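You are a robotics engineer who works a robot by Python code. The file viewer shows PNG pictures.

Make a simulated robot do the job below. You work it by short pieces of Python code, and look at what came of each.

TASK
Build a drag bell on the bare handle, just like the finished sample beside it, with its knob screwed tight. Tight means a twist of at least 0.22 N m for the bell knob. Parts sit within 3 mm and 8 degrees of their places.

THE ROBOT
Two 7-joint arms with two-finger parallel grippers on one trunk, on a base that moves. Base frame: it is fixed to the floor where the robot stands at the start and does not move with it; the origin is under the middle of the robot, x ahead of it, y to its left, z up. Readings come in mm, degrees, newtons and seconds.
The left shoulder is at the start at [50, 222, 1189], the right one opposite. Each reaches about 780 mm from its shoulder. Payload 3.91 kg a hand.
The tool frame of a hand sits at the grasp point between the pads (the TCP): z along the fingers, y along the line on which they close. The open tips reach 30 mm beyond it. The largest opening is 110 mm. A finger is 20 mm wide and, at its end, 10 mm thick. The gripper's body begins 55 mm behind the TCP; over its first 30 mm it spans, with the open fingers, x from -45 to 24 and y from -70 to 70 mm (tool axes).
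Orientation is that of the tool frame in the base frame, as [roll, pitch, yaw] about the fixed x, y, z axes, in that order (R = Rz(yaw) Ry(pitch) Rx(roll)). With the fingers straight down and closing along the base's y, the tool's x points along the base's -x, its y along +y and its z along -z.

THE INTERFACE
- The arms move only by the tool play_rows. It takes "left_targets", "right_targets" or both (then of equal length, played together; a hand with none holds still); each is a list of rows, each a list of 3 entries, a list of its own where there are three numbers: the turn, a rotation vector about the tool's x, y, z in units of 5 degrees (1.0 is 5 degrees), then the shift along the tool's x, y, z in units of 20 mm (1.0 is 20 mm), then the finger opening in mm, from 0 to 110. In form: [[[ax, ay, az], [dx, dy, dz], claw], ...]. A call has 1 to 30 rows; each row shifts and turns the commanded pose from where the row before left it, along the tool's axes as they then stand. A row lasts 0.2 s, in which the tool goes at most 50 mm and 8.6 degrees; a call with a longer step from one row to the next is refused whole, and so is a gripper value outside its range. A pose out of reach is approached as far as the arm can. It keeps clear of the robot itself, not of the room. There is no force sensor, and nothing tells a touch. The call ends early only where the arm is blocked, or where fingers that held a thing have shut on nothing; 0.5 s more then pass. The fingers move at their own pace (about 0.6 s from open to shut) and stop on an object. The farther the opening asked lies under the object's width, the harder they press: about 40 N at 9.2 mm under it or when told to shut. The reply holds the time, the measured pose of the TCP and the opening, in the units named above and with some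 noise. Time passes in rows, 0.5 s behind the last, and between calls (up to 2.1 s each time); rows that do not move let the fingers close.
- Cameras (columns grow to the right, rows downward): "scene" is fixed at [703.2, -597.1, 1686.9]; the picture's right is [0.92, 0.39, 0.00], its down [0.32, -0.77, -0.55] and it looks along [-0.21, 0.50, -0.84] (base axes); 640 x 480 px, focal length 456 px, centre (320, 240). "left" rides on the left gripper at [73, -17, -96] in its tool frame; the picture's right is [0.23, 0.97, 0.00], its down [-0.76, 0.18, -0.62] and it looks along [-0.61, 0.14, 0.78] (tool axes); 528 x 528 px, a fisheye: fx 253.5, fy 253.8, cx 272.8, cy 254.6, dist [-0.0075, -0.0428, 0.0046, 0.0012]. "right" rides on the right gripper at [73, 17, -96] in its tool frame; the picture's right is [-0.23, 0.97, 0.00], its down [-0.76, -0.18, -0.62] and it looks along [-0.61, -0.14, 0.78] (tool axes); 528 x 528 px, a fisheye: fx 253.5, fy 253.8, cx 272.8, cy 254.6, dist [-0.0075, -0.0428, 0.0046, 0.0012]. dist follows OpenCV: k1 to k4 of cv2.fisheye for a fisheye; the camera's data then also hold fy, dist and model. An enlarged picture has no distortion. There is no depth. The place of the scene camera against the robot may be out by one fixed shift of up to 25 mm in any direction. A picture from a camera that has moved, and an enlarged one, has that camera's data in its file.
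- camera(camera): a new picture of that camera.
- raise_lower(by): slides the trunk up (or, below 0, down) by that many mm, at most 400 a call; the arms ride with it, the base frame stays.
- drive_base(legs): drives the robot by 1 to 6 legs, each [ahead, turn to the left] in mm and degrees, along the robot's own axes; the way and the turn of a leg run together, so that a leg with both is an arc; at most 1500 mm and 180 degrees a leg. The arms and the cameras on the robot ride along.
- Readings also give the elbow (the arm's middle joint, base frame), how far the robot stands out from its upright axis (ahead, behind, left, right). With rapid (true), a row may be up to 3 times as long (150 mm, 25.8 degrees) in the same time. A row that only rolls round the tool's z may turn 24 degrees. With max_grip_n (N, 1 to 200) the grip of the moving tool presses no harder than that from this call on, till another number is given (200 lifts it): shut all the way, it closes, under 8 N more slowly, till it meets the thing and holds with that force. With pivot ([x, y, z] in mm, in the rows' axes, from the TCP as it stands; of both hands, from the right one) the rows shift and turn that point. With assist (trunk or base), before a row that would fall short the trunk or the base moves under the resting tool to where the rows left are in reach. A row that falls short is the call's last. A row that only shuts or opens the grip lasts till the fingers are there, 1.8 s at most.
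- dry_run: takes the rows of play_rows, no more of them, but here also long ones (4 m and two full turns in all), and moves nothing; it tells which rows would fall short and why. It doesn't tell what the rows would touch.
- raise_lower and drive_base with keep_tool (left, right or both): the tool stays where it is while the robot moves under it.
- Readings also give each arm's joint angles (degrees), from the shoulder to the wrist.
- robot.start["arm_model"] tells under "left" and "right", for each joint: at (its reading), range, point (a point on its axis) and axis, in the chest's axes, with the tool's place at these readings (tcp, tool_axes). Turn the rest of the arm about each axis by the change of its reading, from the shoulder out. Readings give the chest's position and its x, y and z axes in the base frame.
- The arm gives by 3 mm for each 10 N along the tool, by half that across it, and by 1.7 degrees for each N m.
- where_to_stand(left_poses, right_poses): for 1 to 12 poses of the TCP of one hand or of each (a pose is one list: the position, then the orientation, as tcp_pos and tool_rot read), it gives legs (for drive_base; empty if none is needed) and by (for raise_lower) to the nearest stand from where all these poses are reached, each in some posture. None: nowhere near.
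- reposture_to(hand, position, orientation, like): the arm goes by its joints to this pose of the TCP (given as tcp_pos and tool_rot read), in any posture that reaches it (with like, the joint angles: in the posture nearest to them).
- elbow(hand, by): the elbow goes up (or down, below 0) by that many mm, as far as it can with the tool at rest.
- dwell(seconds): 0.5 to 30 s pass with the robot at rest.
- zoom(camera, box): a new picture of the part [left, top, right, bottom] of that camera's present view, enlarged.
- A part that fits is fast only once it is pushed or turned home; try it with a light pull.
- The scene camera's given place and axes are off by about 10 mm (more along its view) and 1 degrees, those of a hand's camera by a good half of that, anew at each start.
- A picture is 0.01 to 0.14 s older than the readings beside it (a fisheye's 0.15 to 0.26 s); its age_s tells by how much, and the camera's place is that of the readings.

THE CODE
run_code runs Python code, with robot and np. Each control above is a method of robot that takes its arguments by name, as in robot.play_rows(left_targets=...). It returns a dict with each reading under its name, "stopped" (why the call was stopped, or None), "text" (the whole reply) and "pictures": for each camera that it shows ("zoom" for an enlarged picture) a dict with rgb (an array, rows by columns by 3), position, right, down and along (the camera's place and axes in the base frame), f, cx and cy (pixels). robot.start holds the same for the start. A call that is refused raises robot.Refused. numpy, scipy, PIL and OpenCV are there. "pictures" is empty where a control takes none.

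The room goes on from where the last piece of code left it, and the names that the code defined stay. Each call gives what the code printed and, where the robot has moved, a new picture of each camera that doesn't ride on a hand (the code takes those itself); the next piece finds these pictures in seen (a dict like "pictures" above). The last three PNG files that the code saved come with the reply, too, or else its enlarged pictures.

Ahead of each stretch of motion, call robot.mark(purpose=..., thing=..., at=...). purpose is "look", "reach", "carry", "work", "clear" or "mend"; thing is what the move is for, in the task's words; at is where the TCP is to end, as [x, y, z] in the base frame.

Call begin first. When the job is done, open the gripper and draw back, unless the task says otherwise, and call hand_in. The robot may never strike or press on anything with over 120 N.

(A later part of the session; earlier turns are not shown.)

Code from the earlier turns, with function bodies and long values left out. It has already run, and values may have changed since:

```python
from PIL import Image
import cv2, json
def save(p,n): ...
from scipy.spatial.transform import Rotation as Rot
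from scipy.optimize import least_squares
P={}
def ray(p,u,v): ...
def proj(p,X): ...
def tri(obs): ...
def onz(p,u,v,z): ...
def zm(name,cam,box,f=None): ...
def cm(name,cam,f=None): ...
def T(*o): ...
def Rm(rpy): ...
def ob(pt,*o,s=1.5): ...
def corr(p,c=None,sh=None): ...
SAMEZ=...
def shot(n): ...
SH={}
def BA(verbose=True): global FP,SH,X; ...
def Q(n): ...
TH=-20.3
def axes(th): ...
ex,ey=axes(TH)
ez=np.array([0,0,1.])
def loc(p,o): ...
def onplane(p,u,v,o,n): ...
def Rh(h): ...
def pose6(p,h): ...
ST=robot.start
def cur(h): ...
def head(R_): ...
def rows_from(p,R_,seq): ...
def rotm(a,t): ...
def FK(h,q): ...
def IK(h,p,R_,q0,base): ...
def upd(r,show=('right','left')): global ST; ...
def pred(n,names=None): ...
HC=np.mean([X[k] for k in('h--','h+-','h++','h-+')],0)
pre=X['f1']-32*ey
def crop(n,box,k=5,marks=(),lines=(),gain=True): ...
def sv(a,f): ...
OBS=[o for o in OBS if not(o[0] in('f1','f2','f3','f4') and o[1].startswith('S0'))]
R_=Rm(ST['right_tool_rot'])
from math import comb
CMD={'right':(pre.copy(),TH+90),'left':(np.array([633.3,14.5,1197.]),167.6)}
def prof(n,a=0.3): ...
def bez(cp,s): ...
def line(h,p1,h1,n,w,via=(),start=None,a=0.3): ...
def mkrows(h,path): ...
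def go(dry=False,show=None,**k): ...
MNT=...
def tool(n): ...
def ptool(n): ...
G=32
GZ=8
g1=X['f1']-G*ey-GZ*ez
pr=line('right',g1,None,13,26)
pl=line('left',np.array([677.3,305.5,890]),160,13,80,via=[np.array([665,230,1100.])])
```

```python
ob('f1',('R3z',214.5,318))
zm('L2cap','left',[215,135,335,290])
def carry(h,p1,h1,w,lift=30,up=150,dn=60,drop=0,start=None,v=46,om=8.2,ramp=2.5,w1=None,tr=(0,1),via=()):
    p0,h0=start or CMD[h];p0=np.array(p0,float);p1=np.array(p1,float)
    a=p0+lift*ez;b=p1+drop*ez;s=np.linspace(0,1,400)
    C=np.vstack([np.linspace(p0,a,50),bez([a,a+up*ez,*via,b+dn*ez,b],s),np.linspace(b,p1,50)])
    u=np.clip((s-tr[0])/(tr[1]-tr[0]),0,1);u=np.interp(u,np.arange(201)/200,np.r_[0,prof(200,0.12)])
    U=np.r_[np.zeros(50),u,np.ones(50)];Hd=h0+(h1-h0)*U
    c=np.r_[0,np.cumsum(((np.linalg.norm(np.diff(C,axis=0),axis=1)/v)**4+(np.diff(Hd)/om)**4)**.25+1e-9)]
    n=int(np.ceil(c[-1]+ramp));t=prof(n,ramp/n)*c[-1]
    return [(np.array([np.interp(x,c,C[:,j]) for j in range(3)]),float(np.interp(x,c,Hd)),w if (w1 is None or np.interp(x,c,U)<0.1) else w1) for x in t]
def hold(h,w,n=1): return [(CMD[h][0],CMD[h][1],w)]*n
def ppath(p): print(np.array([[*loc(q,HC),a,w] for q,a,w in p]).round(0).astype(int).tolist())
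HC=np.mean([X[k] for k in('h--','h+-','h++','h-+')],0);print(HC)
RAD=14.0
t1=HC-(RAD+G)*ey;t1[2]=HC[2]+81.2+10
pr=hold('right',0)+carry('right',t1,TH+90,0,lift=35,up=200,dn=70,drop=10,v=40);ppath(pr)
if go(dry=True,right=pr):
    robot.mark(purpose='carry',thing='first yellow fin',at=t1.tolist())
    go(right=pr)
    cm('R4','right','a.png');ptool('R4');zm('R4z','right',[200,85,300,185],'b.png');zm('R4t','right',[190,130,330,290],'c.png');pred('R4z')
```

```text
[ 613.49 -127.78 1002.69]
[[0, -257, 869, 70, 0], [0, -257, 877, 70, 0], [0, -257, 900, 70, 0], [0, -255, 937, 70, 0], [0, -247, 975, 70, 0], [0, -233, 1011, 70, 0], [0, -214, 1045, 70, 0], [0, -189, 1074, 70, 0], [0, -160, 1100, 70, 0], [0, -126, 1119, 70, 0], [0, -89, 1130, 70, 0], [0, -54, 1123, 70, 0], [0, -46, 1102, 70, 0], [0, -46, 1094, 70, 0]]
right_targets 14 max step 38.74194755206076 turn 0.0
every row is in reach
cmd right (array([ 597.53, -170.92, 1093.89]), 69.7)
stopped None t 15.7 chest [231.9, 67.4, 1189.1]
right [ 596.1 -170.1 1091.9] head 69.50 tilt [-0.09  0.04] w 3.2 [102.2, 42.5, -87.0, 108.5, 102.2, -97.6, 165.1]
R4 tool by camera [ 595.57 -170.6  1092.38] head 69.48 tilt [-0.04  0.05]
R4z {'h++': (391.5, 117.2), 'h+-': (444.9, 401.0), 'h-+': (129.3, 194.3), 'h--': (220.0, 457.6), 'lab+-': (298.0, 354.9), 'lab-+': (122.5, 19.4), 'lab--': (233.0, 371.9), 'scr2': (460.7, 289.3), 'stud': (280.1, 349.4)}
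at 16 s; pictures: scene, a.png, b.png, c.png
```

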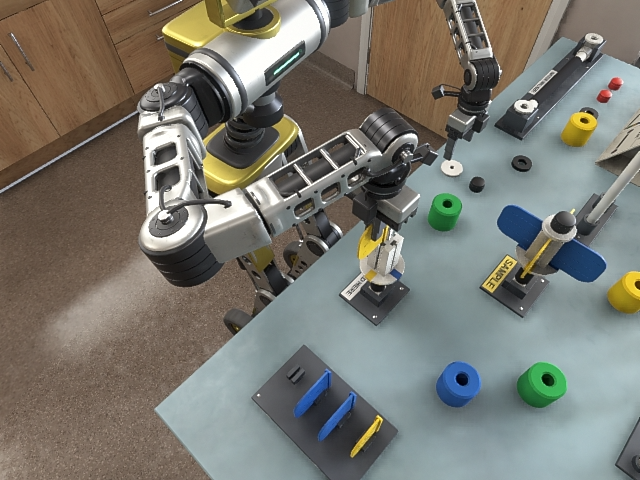

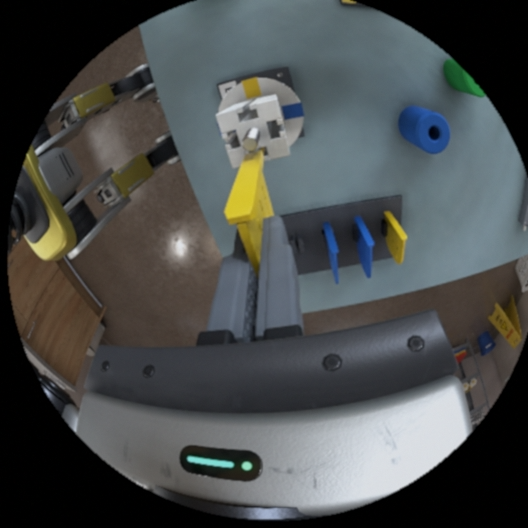

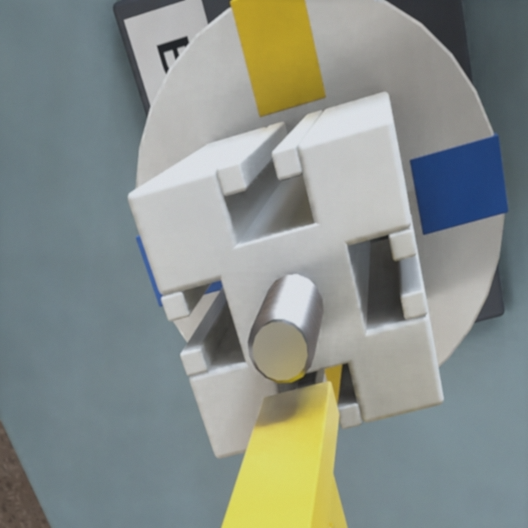

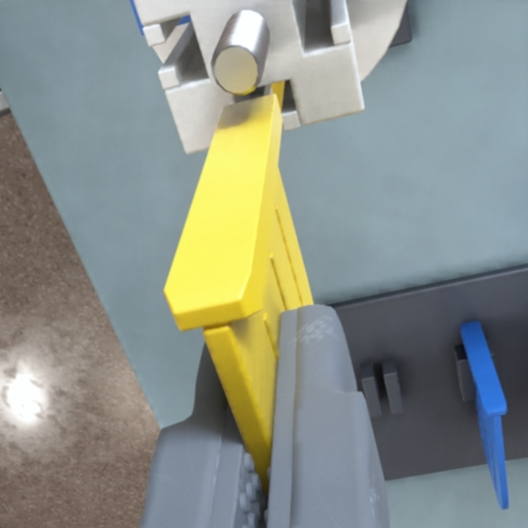

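```python
ob('h++',('R4z',391,117));ob('h+-',('R4z',443,402));ob('h--',('R4z',217.5,458));ob('h-+',('R4z',128,195));ob('stud',('R4z',279,350))
BA(False)
HC=np.mean([X[k] for k in('h--','h+-','h++','h-+')],0);print(HC,X['stud'],X['f1'])
for k in('h--','h+-','h++','h-+'): print(k,loc(X[k],HC))
print('slots',[loc(onz(Q('R4z'),u,v,HC[2]),HC)[:2] for u,v in[(236,244),(316,224),(303,175),(225,196),(346,244),(366,330),(351,363),(360,402),(220,278),(246,364)]])
def rootpose(n,top,bl,br):
    # top: centre of root's top face; bl,br: back corners where the lower chamfer starts
    p,R_=tool(n);q=Q(n)
    a=onplane(q,*top,p-GZ*R_[:,2],R_[:,2])
    b1=onplane(q,*bl,p+79.5*R_[:,2],R_[:,2]);b2=onplane(q,*br,p+79.5*R_[:,2],R_[:,2]);b=(b1+b2)/2-2.85*R_[:,0]
    print(n,'in tool: top',R_.T@(a-p),'bottom',R_.T@(b-p),'w',np.linalg.norm(b1-b2),'| hub: top',loc(a,HC),'bottom',loc(b,HC));return a,b
rootpose('R3z',(214.5,318),(226,108),(279,96));rootpose('R4t',(208,315),(223,107),(276,94))
z=zm('S4','scene',[335,205,441,285],'a.png')
sv(np.hstack([crop('R3z',(160,80,300,350),3),crop('R4t',(160,80,300,350),3)]),'b.png')
```

```text
cost 31.446579178545885 FP [ 9.68  0.79 29.09]
scene [-15.08  -3.64 -10.97   0.74  -0.61   0.15] [2.04 2.09 1.88 0.12 0.14 0.06]
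left [-4.91 -3.79  0.36  0.16  0.51 -0.24] [0.4  1.18 1.54 0.11 0.1  0.08]
right [ 4.83 -9.08 -0.54 -0.11 -0.2  -0.12] [0.34 1.18 1.51 0.09 0.09 0.09]
fing [ 0.76 -0.52 -0.4  -6.17 -4.2  -0.28 -2.29  3.55  2.99 -0.84  1.92 -0.48 -2.33  1.01 -2.99  1.04 -0.08 -5.06 -1.96 -1.8  -0.13  1.85  0.63  2.18]
[ 613.51 -127.67 1002.75] [ 613.25 -127.44 1033.04] [ 536.05 -338.41  876.94]
h-- [ -21.61  -21.89 1002.68]
h+- [  21.72  -21.57 1002.82]
h++ [  21.69   21.82 1002.78]
h-+ [ -21.8    21.64 1002.74]
slots [array([-7.04, 11.01]), array([ 6.64, 10.72]), array([ 6.43, 17.71]), array([-6.61, 17.87]), array([10.71,  6.81]), array([10.85, -6.69]), array([  6.98, -11.32]), array([  6.94, -18.16]), array([-11.28,   6.85]), array([-11.26,  -7.18])]
R3z in tool: top [32.82 -0.17 -8.  ] bottom [31.99 -0.36 79.5 ] w 11.961607088103634 | hub: top [   0.64 -224.32  877.2 ] bottom [   0.44 -224.92  789.69]
R4t in tool: top [33.65 -0.33 -8.  ] bottom [32.63 -0.36 79.5 ] w 11.99506018353117 | hub: top [  -2.13  -12.84 1100.4 ] bottom [  -2.24  -13.81 1012.89]
at 16 s; pictures: a.png, b.png
```

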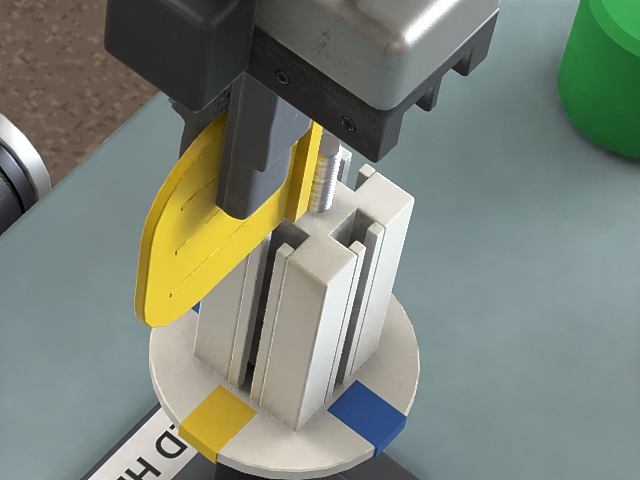

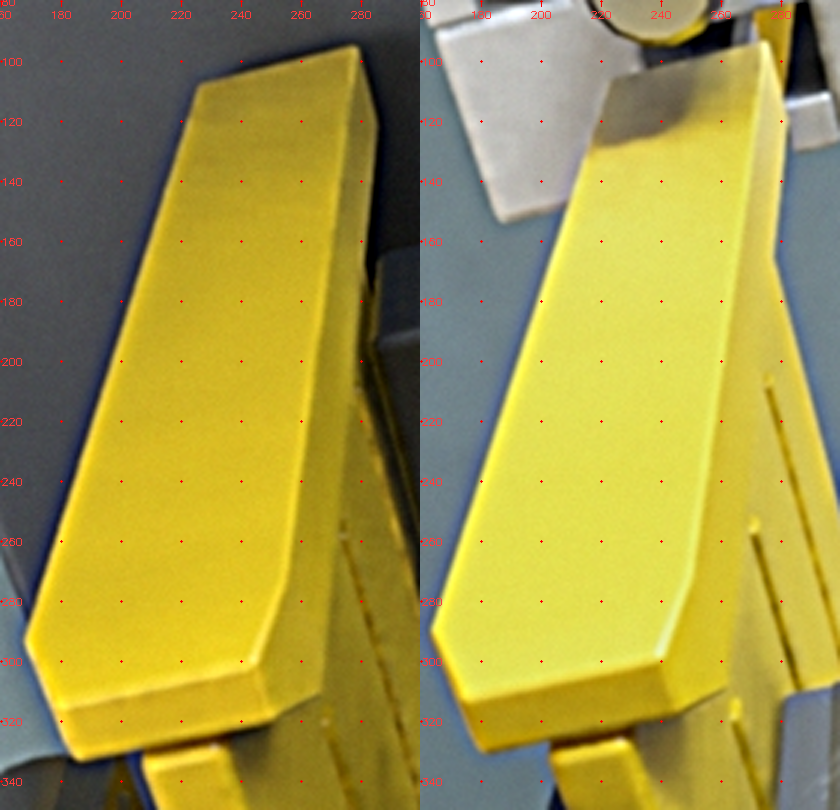

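```python
print(loc(onplane(Q('S4'),296,221,HC+3.7*ex,ex),HC),loc(onplane(Q('S4'),307,209,HC+3.7*ex,ex),HC))
t=CMD['right'][0]+2.2*ex-1.2*ey-6*ez
robot.mark(purpose='carry',thing='first yellow fin',at=(t-90*ez).tolist())
go(right=line('right',t,TH+90.2,3,0))
cm('R5','right');ptool('R5');zm('R5z','right',[200,85,300,185],'a.png');zm('R5t','right',[190,130,330,290]);pred('R5z');z=zm('S5','scene',[335,205,441,285],'b.png')
rootpose('R5t',(208,315),(223,107),(276,94))
```

```text
[   3.7   -15.41 1013.39] [   3.7   -10.31 1014.31]
cmd right (array([ 599.18, -172.81, 1087.89]), np.float64(69.9))
stopped None t 16.5 chest [231.9, 67.4, 1189.1]
right [ 599.  -173.1 1086.8] head 70.00 tilt [-0.  0.] w 3.2 [101.6, 42.7, -87.2, 108.0, 101.6, -97.4, 163.9]
R5 tool by camera [ 599.46 -173.01 1087.93] head 69.92 tilt [0.02 0.05]
R5z {'h++': (365.2, 119.9), 'h+-': (421.0, 410.1), 'h-+': (96.7, 196.9), 'h--': (191.8, 465.4), 'lab+-': (284.2, 357.8), 'lab-+': (105.9, 17.3), 'lab--': (218.5, 374.4), 'scr2': (448.4, 292.9), 'stud': (247.9, 357.6)}
R5t in tool: top [33.57 -0.53 -8.  ] bottom [32.55 -0.58 79.5 ] w 12.00044630824104 | hub: top [   1.89  -13.84 1095.96] bottom [   1.85  -14.76 1008.46]
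at 17 s; pictures: scene, a.png, b.png
```

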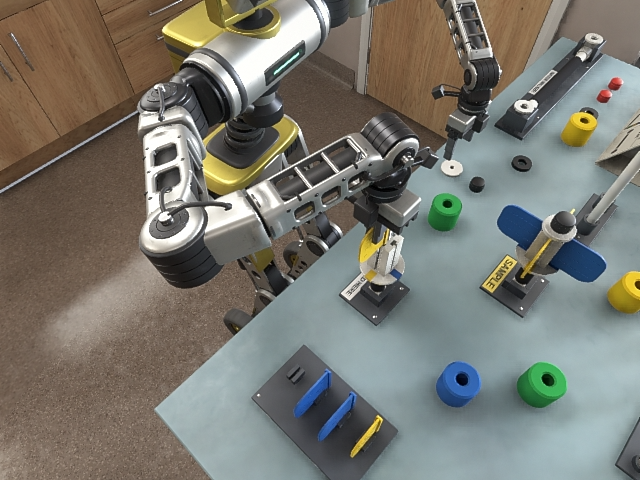

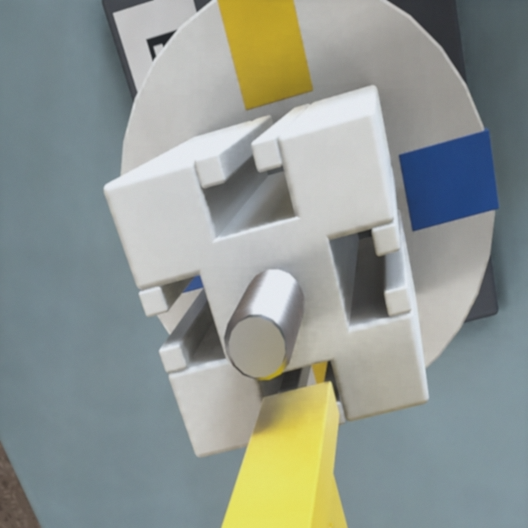

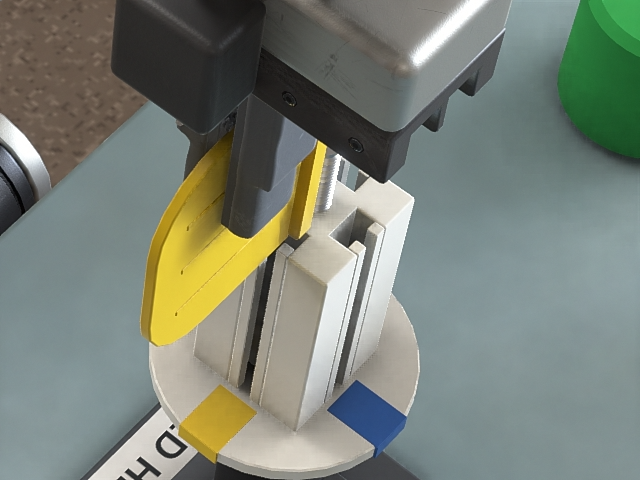

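```python
def pnp(n,obs,s=1.2):
    def res(x):
        r=[x/np.array([.7,.7,.7,.1,.1,.1])]
        for k,uv in obs.items():
            m=n
            if len(uv)==3: m,uv=uv[0],uv[1:]
            r.append((proj(corr(P[m],None,x),X[k])[0]-uv)/s)
        return np.concatenate(r)
    so=least_squares(res,np.zeros(6));SH[shot(n)]=so.x;print('shot corr',so.x,'res',so.fun[6:]*s)
def tool(n):
    p=corr(P[n],np.zeros(6),SH.get(shot(n)));t,M=MNT[p['cam']];R_=Rot.from_matrix(np.stack([p['right'],p['down'],p['along']],1)@M.T).as_matrix();return p['position']-R_@t,R_
pnp('R5z',{'h+-':(428,401),'h-+':(104,189),'h--':(198,457),'stud':(256,347)})
ptool('R5');ptool('R4')
rootpose('R5t',(208,315),(223,107),(276,94))
print(loc(onplane(Q('S5'),299,240,HC+6.4*ex,ex),HC))
sv(np.hstack([crop('R5z',(230,330,370,450),4),crop('S5',(250,170,350,290),4)]),'a.png')
```

```text
shot corr [-1.34 -0.29  0.82 -0.02  0.08 -0.05] res [-0.43  0.81 -0.02 -1.28  0.21  0.54 -0.2   0.63]
R5 tool by camera [ 597.93 -173.3  1088.82] head 69.87 tilt [-0.06  0.03]
R4 tool by camera [ 595.77 -170.61 1092.32] head 69.49 tilt [-0.02  0.05]
R5t in tool: top [33.57 -0.53 -8.  ] bottom [32.56 -0.58 79.5 ] w 12.001338217281239 | hub: top [   0.6   -14.63 1096.83] bottom [   0.45  -15.62 1009.33]
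[   6.4   -16.19 1006.66]
at 17 s; pictures: a.png
```

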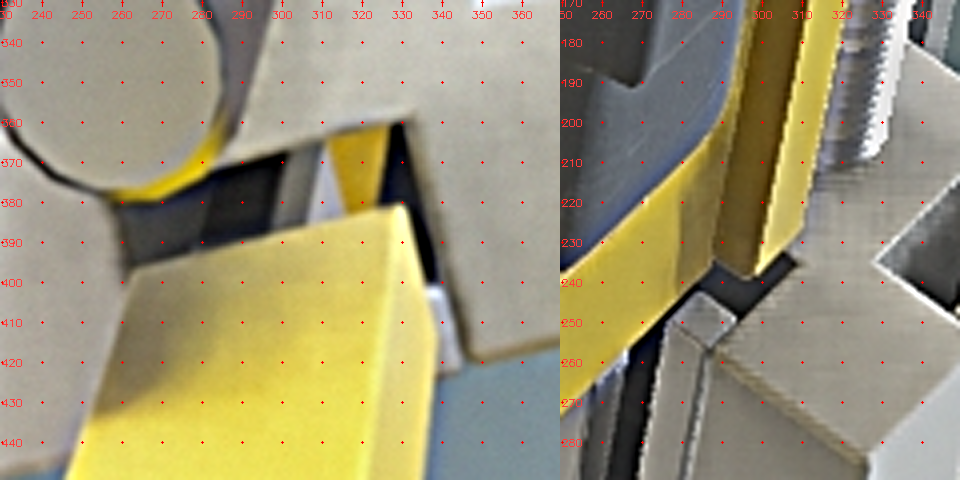

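```python
t=CMD['right'][0]-0.4*ex+0.4*ey-16*ez
go(right=line('right',t,None,4,0,via=[t+13*ez]))
cm('R6','right');ptool('R6');zm('R6z','right',[190,90,310,210],'a.png');pred('R6z');z=zm('S6','scene',[335,205,441,285],'b.png')
```

```text
cmd right (array([ 598.94, -172.3 , 1071.89]), np.float64(69.9))
stopped None t 17.6 chest [230.6, 68.4, 1189.7]
right [ 598.6 -172.  1084.6] head 69.80 tilt [0.87 0.64] w 3.2 [100.8, 43.3, -87.0, 108.7, 100.6, -96.1, 163.8]
R6 tool by camera [ 600.4  -174.47 1084.58] head 69.88 tilt [1.09 0.71]
R6z {'h++': (339.8, 91.0), 'h+-': (391.5, 346.6), 'h-+': (103.0, 159.2), 'h--': (188.9, 396.4), 'lab+-': (273.2, 307.1), 'lab-+': (115.6, 12.0), 'lab--': (215.6, 321.8), 'scr2': (416.5, 250.1), 'stud': (236.6, 298.3)}
at 18 s; pictures: scene, a.png, b.png
```

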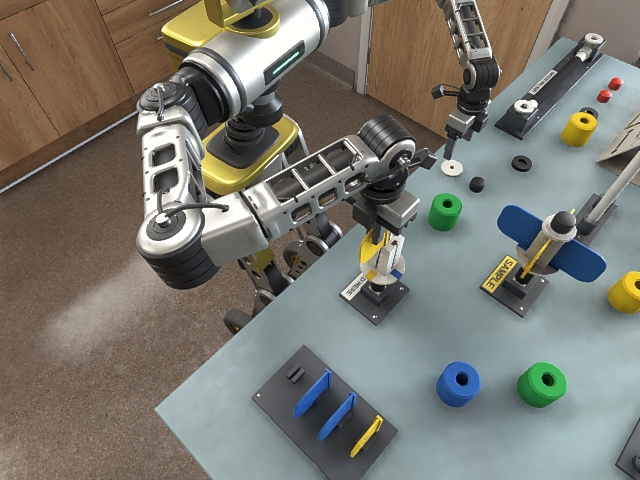

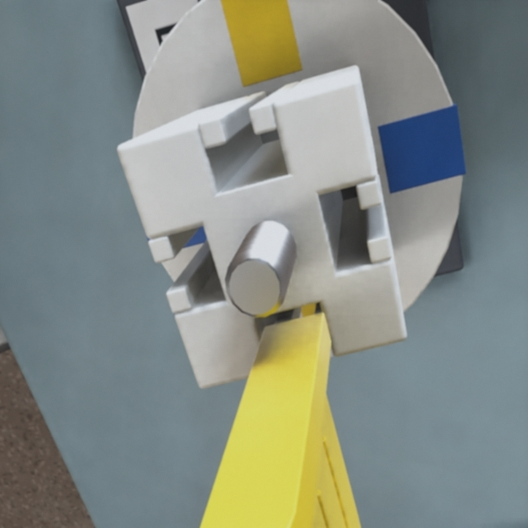

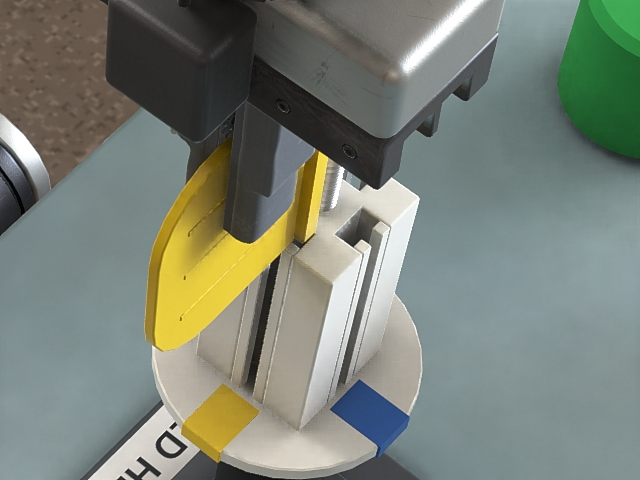

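```python
zm('R6zz','right',[225,125,295,195]);zm('S6z','scene',[365,235,405,265])
sv(crop('R6zz',(120,100,420,400),3),'a.png');sv(crop('S6z',(100,60,540,420),2),'b.png')
zm('R6t','right',[190,130,330,290],'c.png')
```

```text
at 18 s; pictures: a.png, b.png, c.png
```

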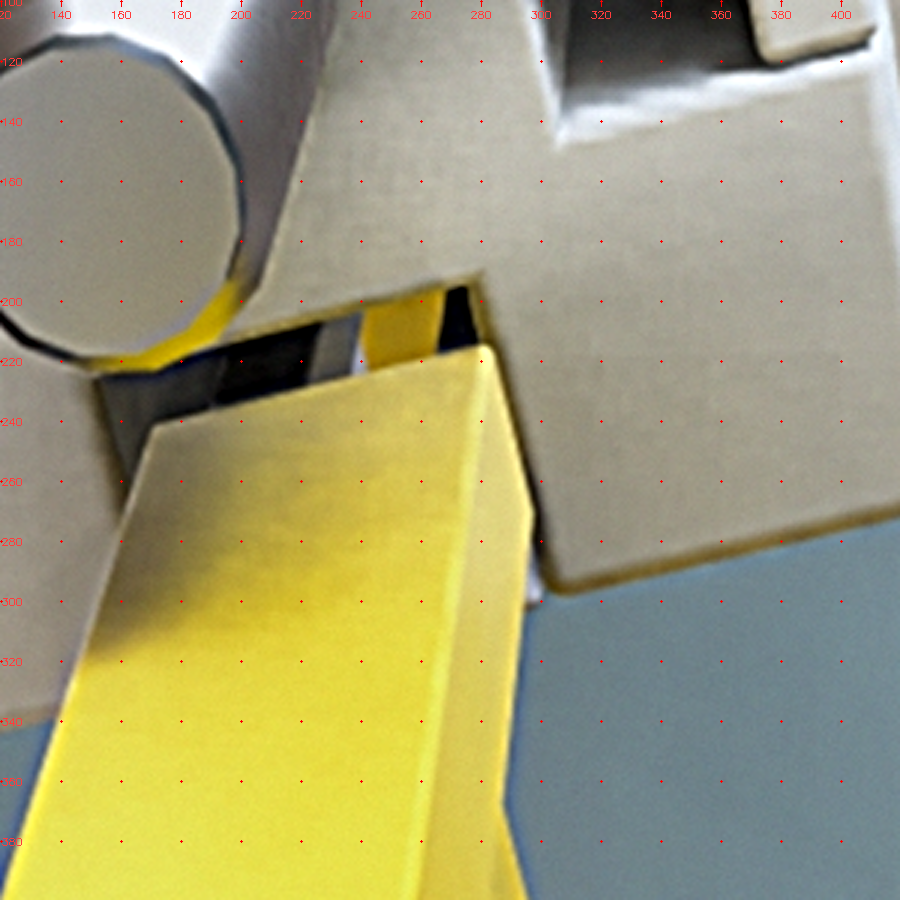

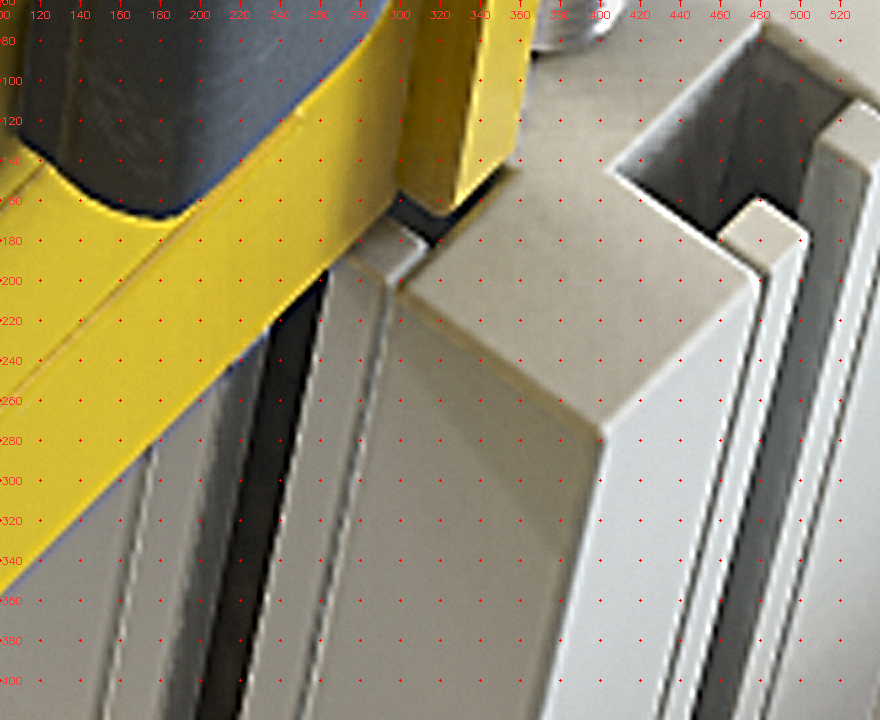

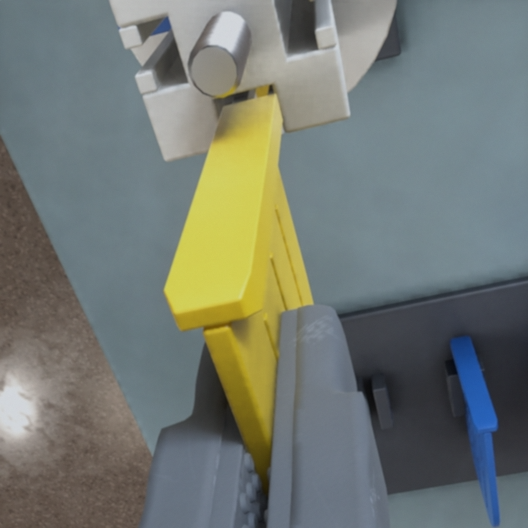

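```python
t=CMD['right'][0]-0.7*ex;t[2]=1085.5
robot.mark(purpose='mend',thing='first yellow fin',at=t.tolist())
go(right=line('right',t,None,3,0))
cm('R7','right');ptool('R7');zm('R7z','right',[200,85,300,185],'a.png');pred('R7z');z=zm('S7','scene',[335,205,441,285],'b.png')
zm('R7zz','right',[225,125,295,195]);sv(crop('R7zz',(40,100,460,400),2),'c.png')
```

```text
cmd right (array([ 598.29, -172.05, 1085.5 ]), np.float64(69.9))
stopped None t 18.5 chest [232.8, 67.0, 1189.7]
right [ 599.2 -170.8 1084.6] head 70.00 tilt [-0.  0.] w 3.2 [101.2, 42.4, -87.1, 108.3, 101.2, -97.3, 164.4]
R7 tool by camera [ 599.79 -171.28 1085.64] head 69.96 tilt [-0.05  0.09]
R7z {'h++': (370.7, 134.2), 'h+-': (425.7, 423.5), 'h-+': (100.6, 210.6), 'h--': (195.4, 478.3), 'lab+-': (286.8, 363.6), 'lab-+': (108.9, 23.3), 'lab--': (220.9, 380.1), 'scr2': (451.5, 299.0), 'stud': (252.6, 373.9)}
at 18 s; pictures: scene, a.png, b.png, c.png
```

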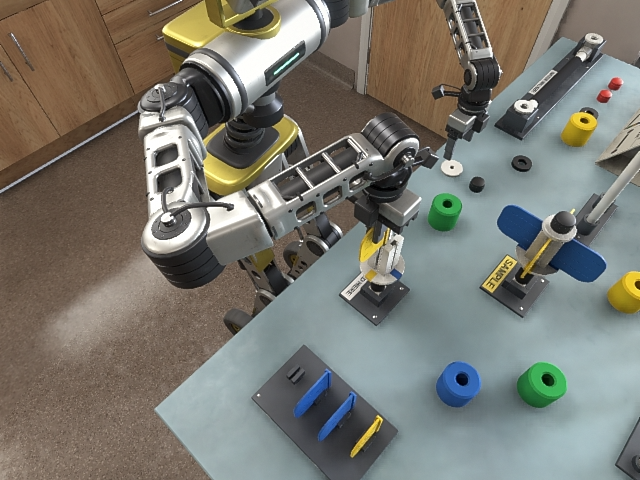

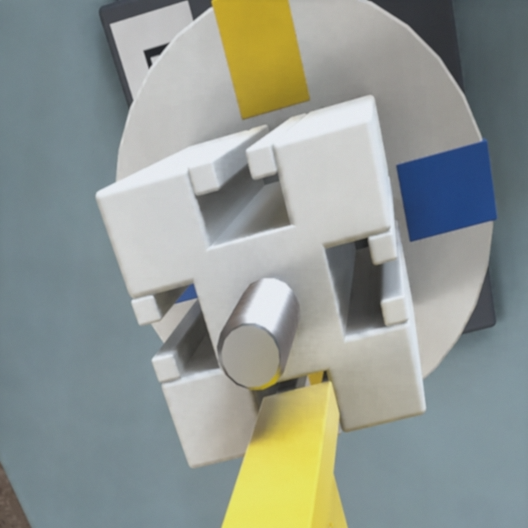

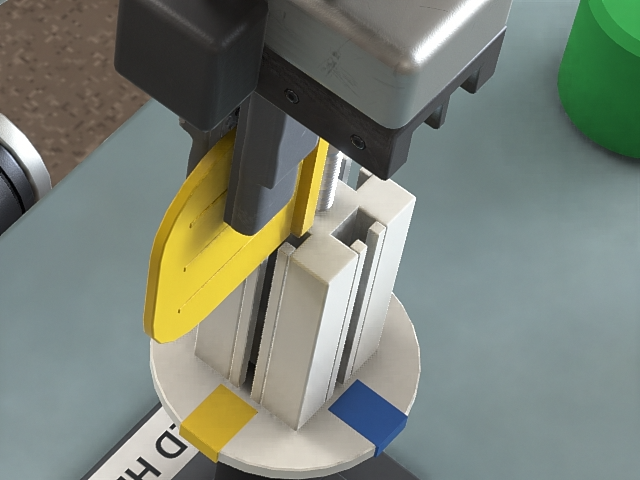

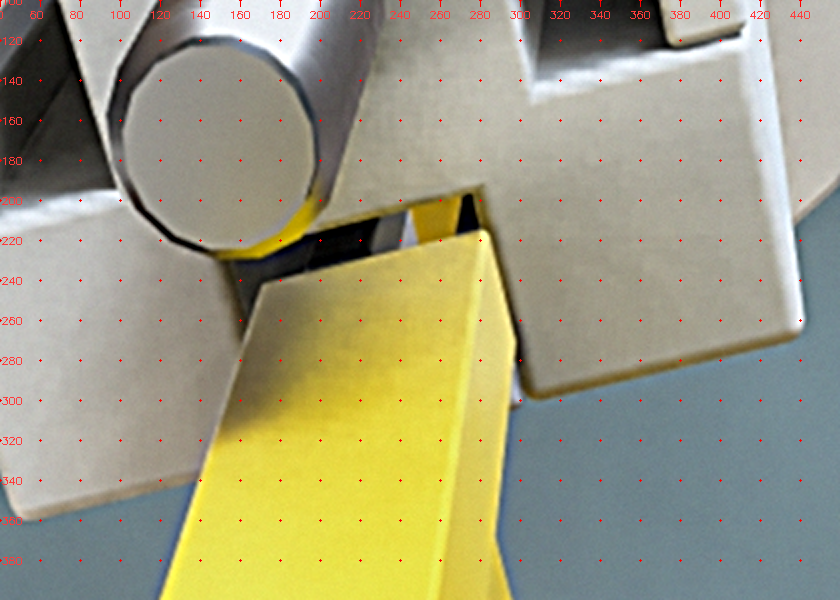

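```python
r=robot.camera(camera='right');print(r['text'],r['taken'])
cm('R8','right');ptool('R8');zm('R8z','right',[200,85,300,185],'a.png');pred('R8z');z=zm('S8','scene',[335,205,441,285],'b.png')
zm('R8zz','right',[225,125,295,195]);sv(crop('R8zz',(40,100,460,400),2),'c.png')
print([P[n]['age_s'] for n in('R5z','R7z','R8z','R8zz')])
```

```text
taken 
R8 tool by camera [ 599.79 -171.28 1085.64] head 69.96 tilt [-0.05  0.09]
R8z {'h++': (370.7, 134.2), 'h+-': (425.7, 423.5), 'h-+': (100.6, 210.6), 'h--': (195.4, 478.3), 'lab+-': (286.8, 363.6), 'lab-+': (108.9, 23.3), 'lab--': (220.9, 380.1), 'scr2': (451.5, 299.0), 'stud': (252.6, 373.9)}
[0.223, 0.23, 0.23, 0.23]
at 18 s; pictures: a.png, b.png, c.png
```

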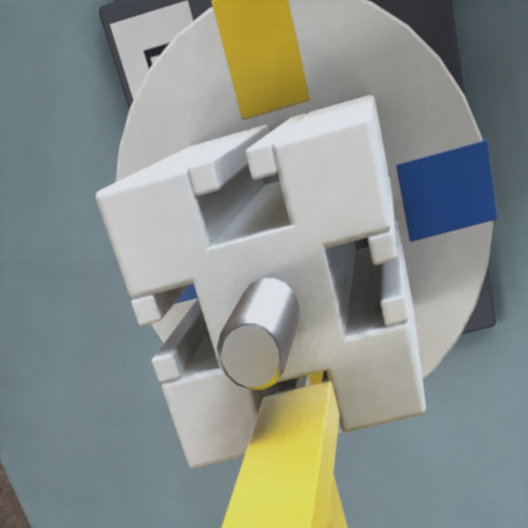

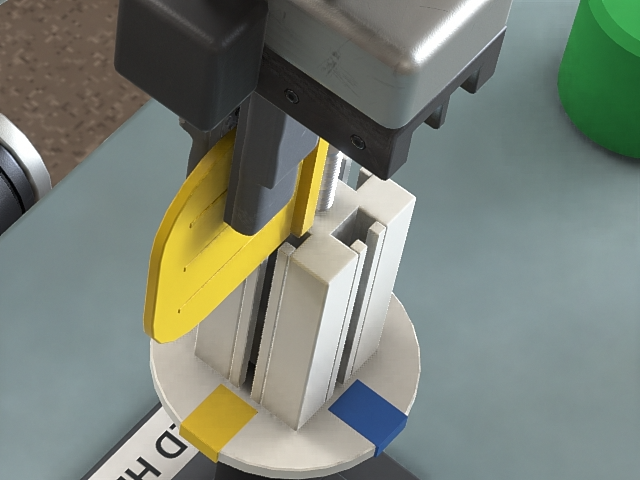

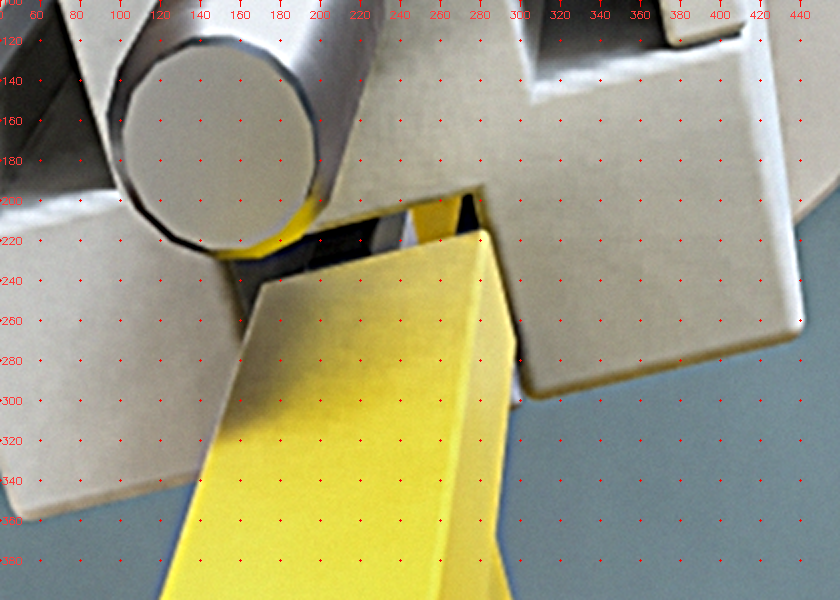

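```python
upd(robot.dwell(seconds=0.6),('right',))
cm('R8','right');ptool('R8');zm('R8z','right',[200,85,300,185],'a.png');pred('R8z');z=zm('S8','scene',[335,205,441,285],'b.png')
zm('R8zz','right',[225,125,295,195]);sv(crop('R8zz',(40,100,460,400),2),'c.png')
def gray(n): return cv2.cvtColor(P[n]['rgb'],cv2.COLOR_RGB2GRAY).astype(np.float32)
def track(n0,n1,uv,r=18,S=30,g=None):
    a,b=gray(n0),gray(n1);u,v=[int(round(x)) for x in uv];gu,gv=(u,v) if g is None else [int(round(x)) for x in g]
    pad=r+S+2;a=cv2.copyMakeBorder(a,pad,pad,pad,pad,cv2.BORDER_REPLICATE);b=cv2.copyMakeBorder(b,pad,pad,pad,pad,cv2.BORDER_REPLICATE)
    m=cv2.matchTemplate(b[gv+pad-r-S:gv+pad+r+S+1,gu+pad-r-S:gu+pad+r+S+1],a[v+pad-r:v+pad+r+1,u+pad-r:u+pad+r+1],cv2.TM_CCOEFF_NORMED)
    j,i=np.unravel_index(m[1:-1,1:-1].argmax(),m[1:-1,1:-1].shape);i+=1;j+=1
    f=lambda l,c,r_:(l-r_)/(2*(l-2*c+r_))
    return np.array([uv[0]+gu-u+i-S+f(*m[j,i-1:i+2]),uv[1]+gv-v+j-S+f(*m[j-1:j+2,i])])
for n in('R5z','R7z','R8z'): print(n,[track('R4z',n,uv,S=45) for uv in[(443,402),(217.5,458),(128,195),(503,317)]])
for n in('S5','S6','S7','S8'): print(n,track('S4',n,(327,286)),track('S5',n,(355,144)),track('S5',n,(155,340)))
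```

```text
stopped None t 19.1 chest [232.6, 66.9, 1190.0]
right [ 599.  -171.  1084.6] head 70.00 tilt [-0.  0.] w 3.2 [101.1, 42.4, -87.1, 108.3, 101.2, -97.2, 164.4]
R8 tool by camera [ 599.57 -171.44 1085.62] head 69.96 tilt [-0.06  0.11]
R8z {'h++': (371.4, 132.3), 'h+-': (426.4, 422.2), 'h-+': (101.1, 208.9), 'h--': (195.8, 477.1), 'lab+-': (287.2, 363.1), 'lab-+': (109.3, 22.6), 'lab--': (221.4, 379.7), 'scr2': (452.0, 298.5), 'stud': (253.2, 372.1)}
R5z [array([428.36, 400.38]), array([197.95, 456.91]), array([104.17, 187.99]), array([496.95, 315.98])]
R7z [array([425.6 , 411.69]), array([191.45, 467.84]), array([ 96.21, 195.35]), array([494.45, 327.99])]
R8z [array([434.91, 420.48]), array([201.61, 476.04]), array([109.04, 205.5 ]), array([499.16, 326.  ])]
S5 [326.97 285.96] [354.99 144.02] [154.99 340.  ]
S6 [332.15 285.09] [341.36 144.94] [158.64 344.22]
S7 [328.64 284.06] [356.9  141.18] [157.54 337.04]
S8 [327.24 286.18] [356.38 141.68] [156.69 337.16]
at 19 s; pictures: scene, a.png, b.png, c.png
```

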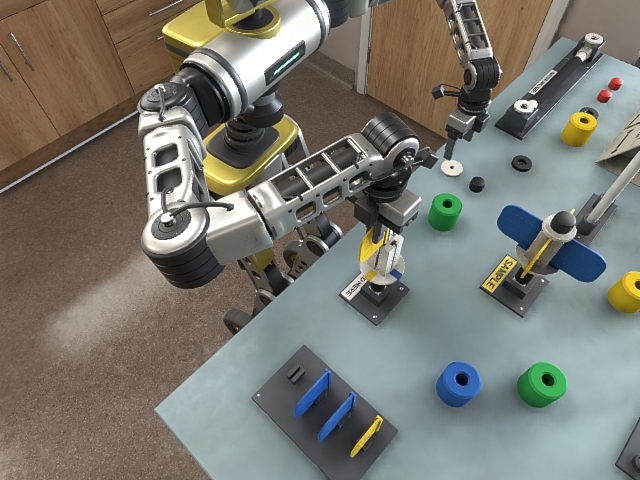

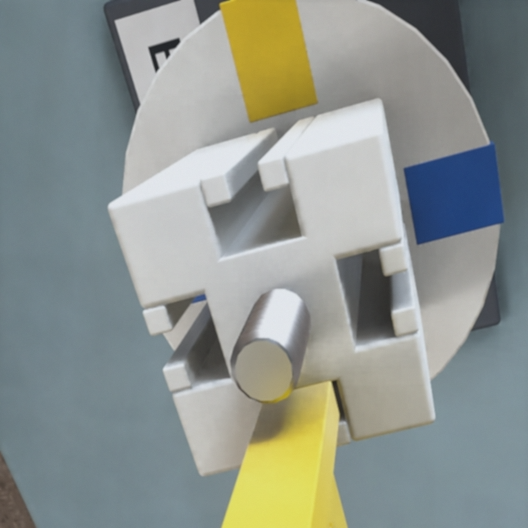

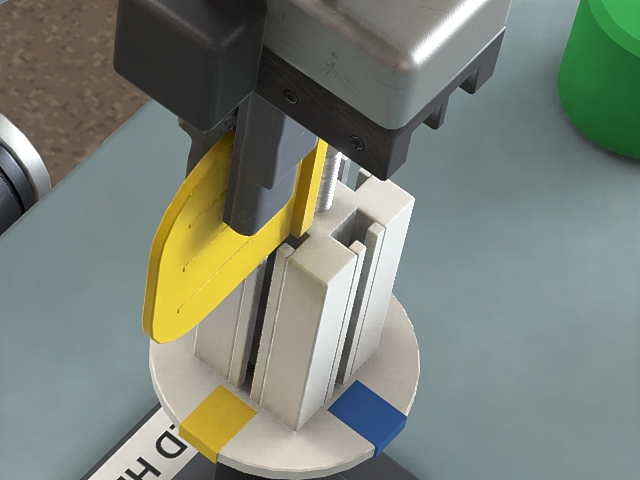

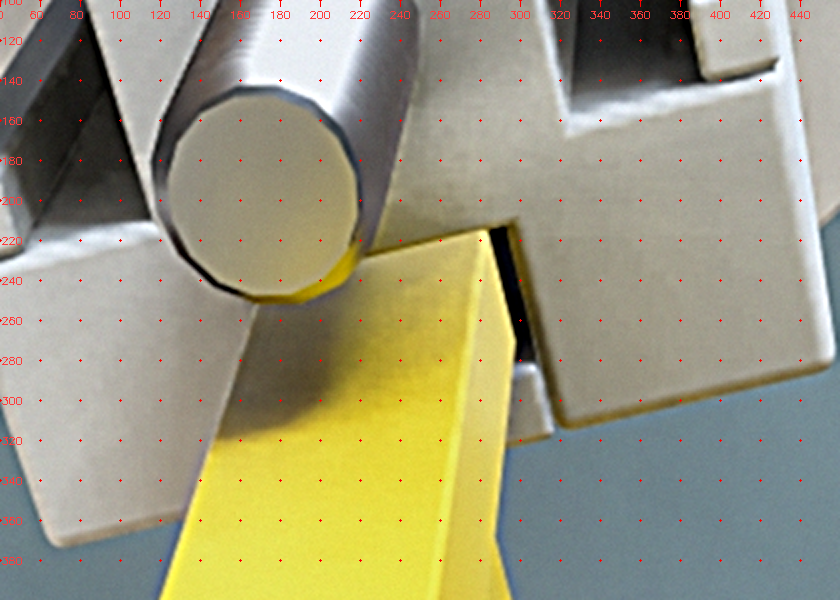

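```python
OBS=[o for o in OBS if o[1]!='R4z']
def still(p,n=2): return p+[p[-1]]*n
t=CMD['right'][0]+0.1*ex-1.0*ey-6*ez
robot.mark(purpose='carry',thing='first yellow fin',at=(t-83*ez).tolist())
go(right=still(line('right',t,None,3,0,via=[t+5*ez])))
cm('R9','right');ptool('R9');zm('R9z','right',[200,85,300,185],'a.png');z=zm('S9','scene',[335,205,441,285],'b.png')
zm('R9zz','right',[225,125,295,195]);sv(crop('R9zz',(40,100,460,400),2),'c.png')
print(track('S4','S9',(327,286)),track('S5','S9',(155,340)))
```

```text
cmd right (array([ 598.03, -173.03, 1079.5 ]), np.float64(69.9))
stopped None t 20.1 chest [232.6, 66.9, 1190.0]
right [ 598.1 -172.  1080.4] head 70.00 tilt [0.03 0.09] w 3.2 [100.5, 43.0, -87.4, 108.9, 100.6, -96.7, 164.3]
R9 tool by camera [ 598.51 -173.18 1079.06] head 69.95 tilt [-0.03  0.15]
[326.82 286.05] [151.18 332.78]
at 20 s; pictures: scene, a.png, b.png, c.png
```

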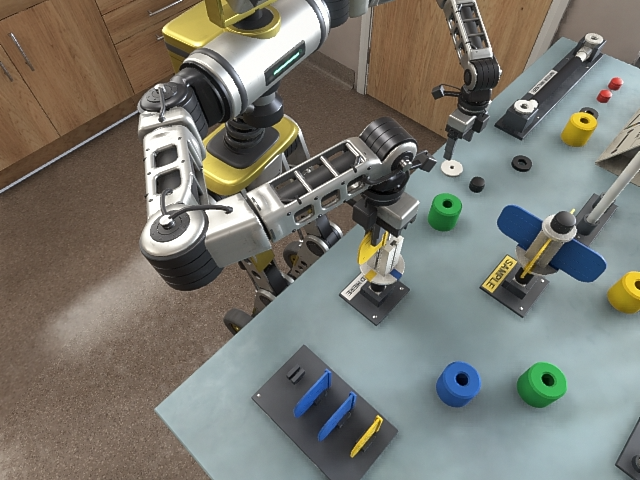

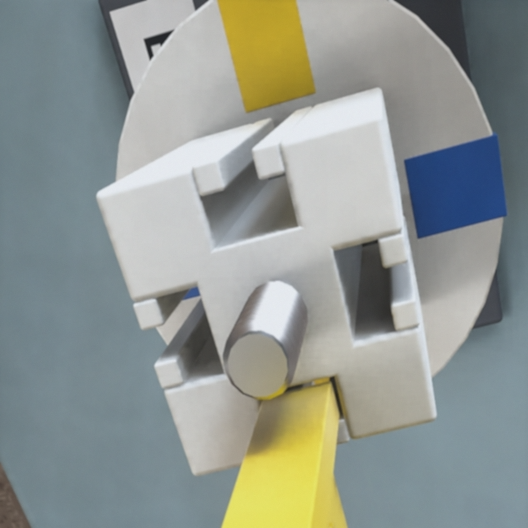

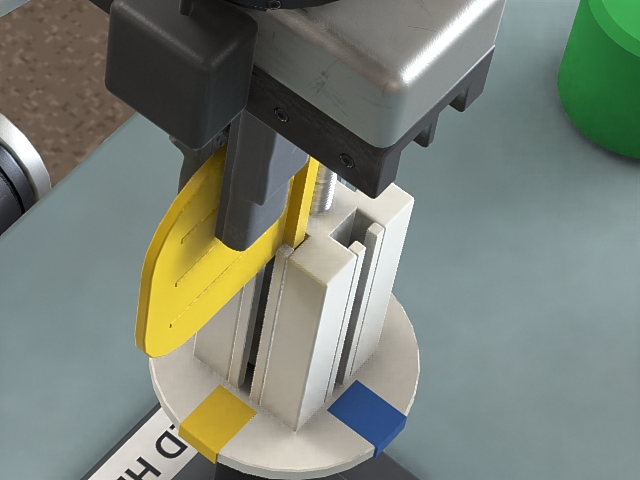

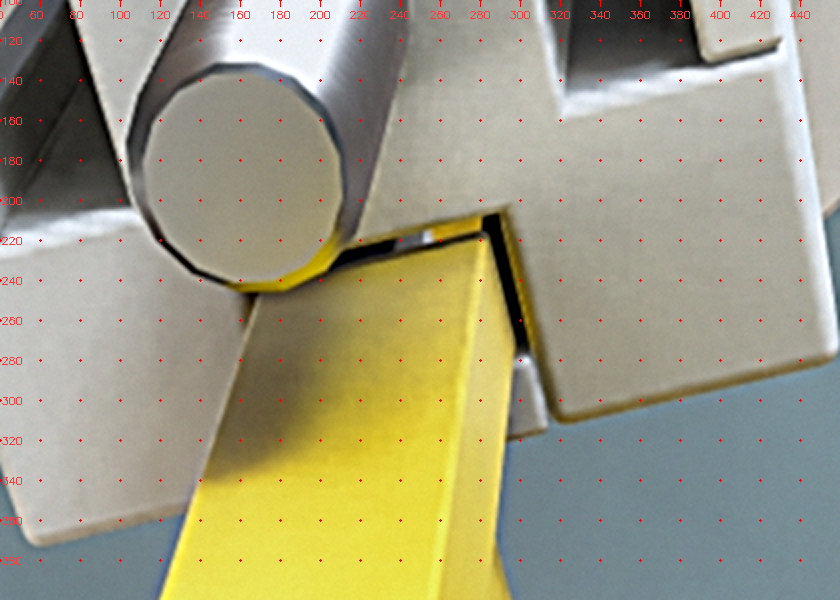

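```python
t=CMD['right'][0].copy();t[2]=995
go(right=still(line('right',t,None,9,0),1))
cm('R10','right','a.png');ptool('R10');zm('R10t','right',[170,110,330,290],'c.png');z=zm('S10','scene',[335,215,441,295],'b.png')
```

```text
cmd right (array([ 598.03, -173.03,  995.  ]), np.float64(69.9))
stopped None t 22.4 chest [232.2, 68.3, 1187.2]
right [ 597.3 -172.1  996.1] head 70.00 tilt [0.03 0.09] w 3.2 [92.8, 43.7, -93.9, 110.9, 91.3, -87.4, 164.7]
R10 tool by camera [ 598.11 -172.72  995.73] head 69.98 tilt [-0.11  0.14]
at 22 s; pictures: scene, a.png, c.png, b.png
```

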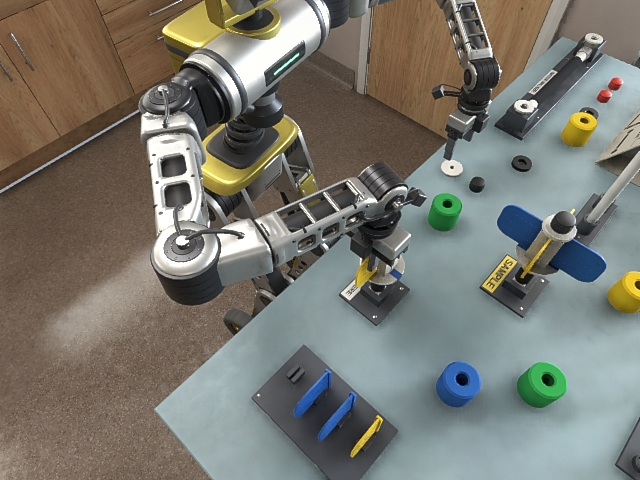

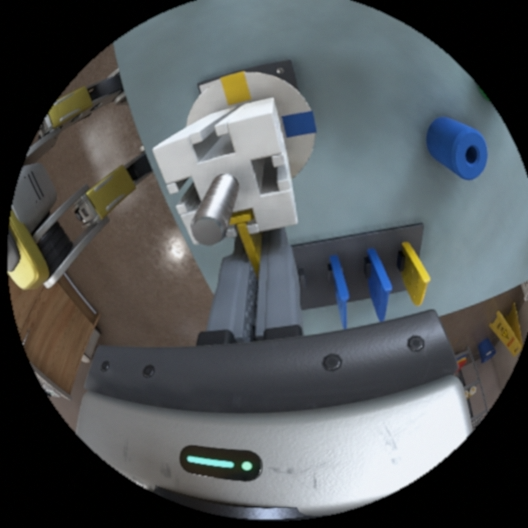

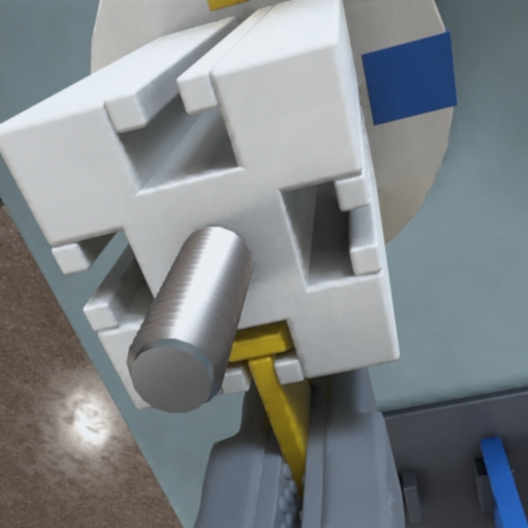

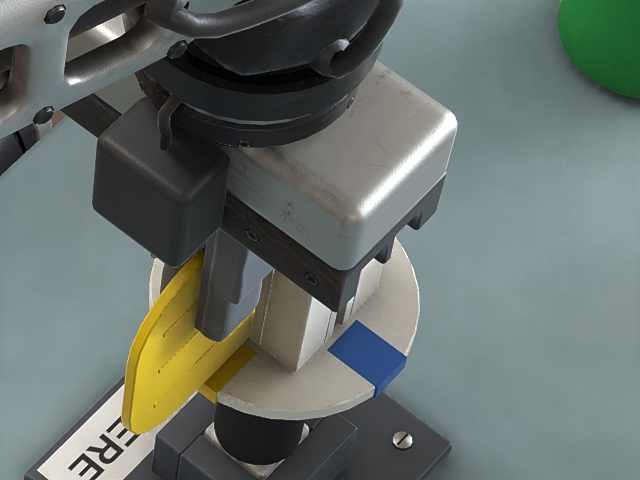

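```python
zm('R10z','right',[140,85,320,265])
t=CMD['right'][0].copy();t[2]=991.5
robot.mark(purpose='work',thing='first yellow fin',at=t.tolist())
go(right=still(line('right',t,None,2,0),1))
cm('R11','right');ptool('R11');zm('R11t','right',[170,110,330,290],'c.png');z=zm('S11','scene',[335,215,441,295],'b.png');save(P['R10z'],'a.png');pred('R10z')
```

```text
cmd right (array([ 598.03, -173.03,  991.5 ]), np.float64(69.9))
stopped None t 23.1 chest [231.8, 68.4, 1187.3]
right [ 597.4 -172.1  995.9] head 70.00 tilt [0.03 0.09] w 3.2 [92.7, 43.7, -93.8, 110.9, 91.1, -87.4, 164.7]
R11 tool by camera [ 598.07 -172.74  995.47] head 70.00 tilt [-0.02  0.13]
R10z {'h++': (398.3, 165.8), 'h+-': (452.1, 438.9), 'h-+': (105.8, 245.4), 'h--': (231.6, 481.7), 'lab++': (263.8, 41.6), 'lab+-': (340.3, 299.8), 'lab-+': (205.9, 59.4), 'lab--': (294.4, 310.8), 'scr1': (420.0, 19.1), 'scr2': (456.4, 256.3), 'stud': (256.8, 456.0)}
at 23 s; pictures: scene, c.png, b.png, a.png
```

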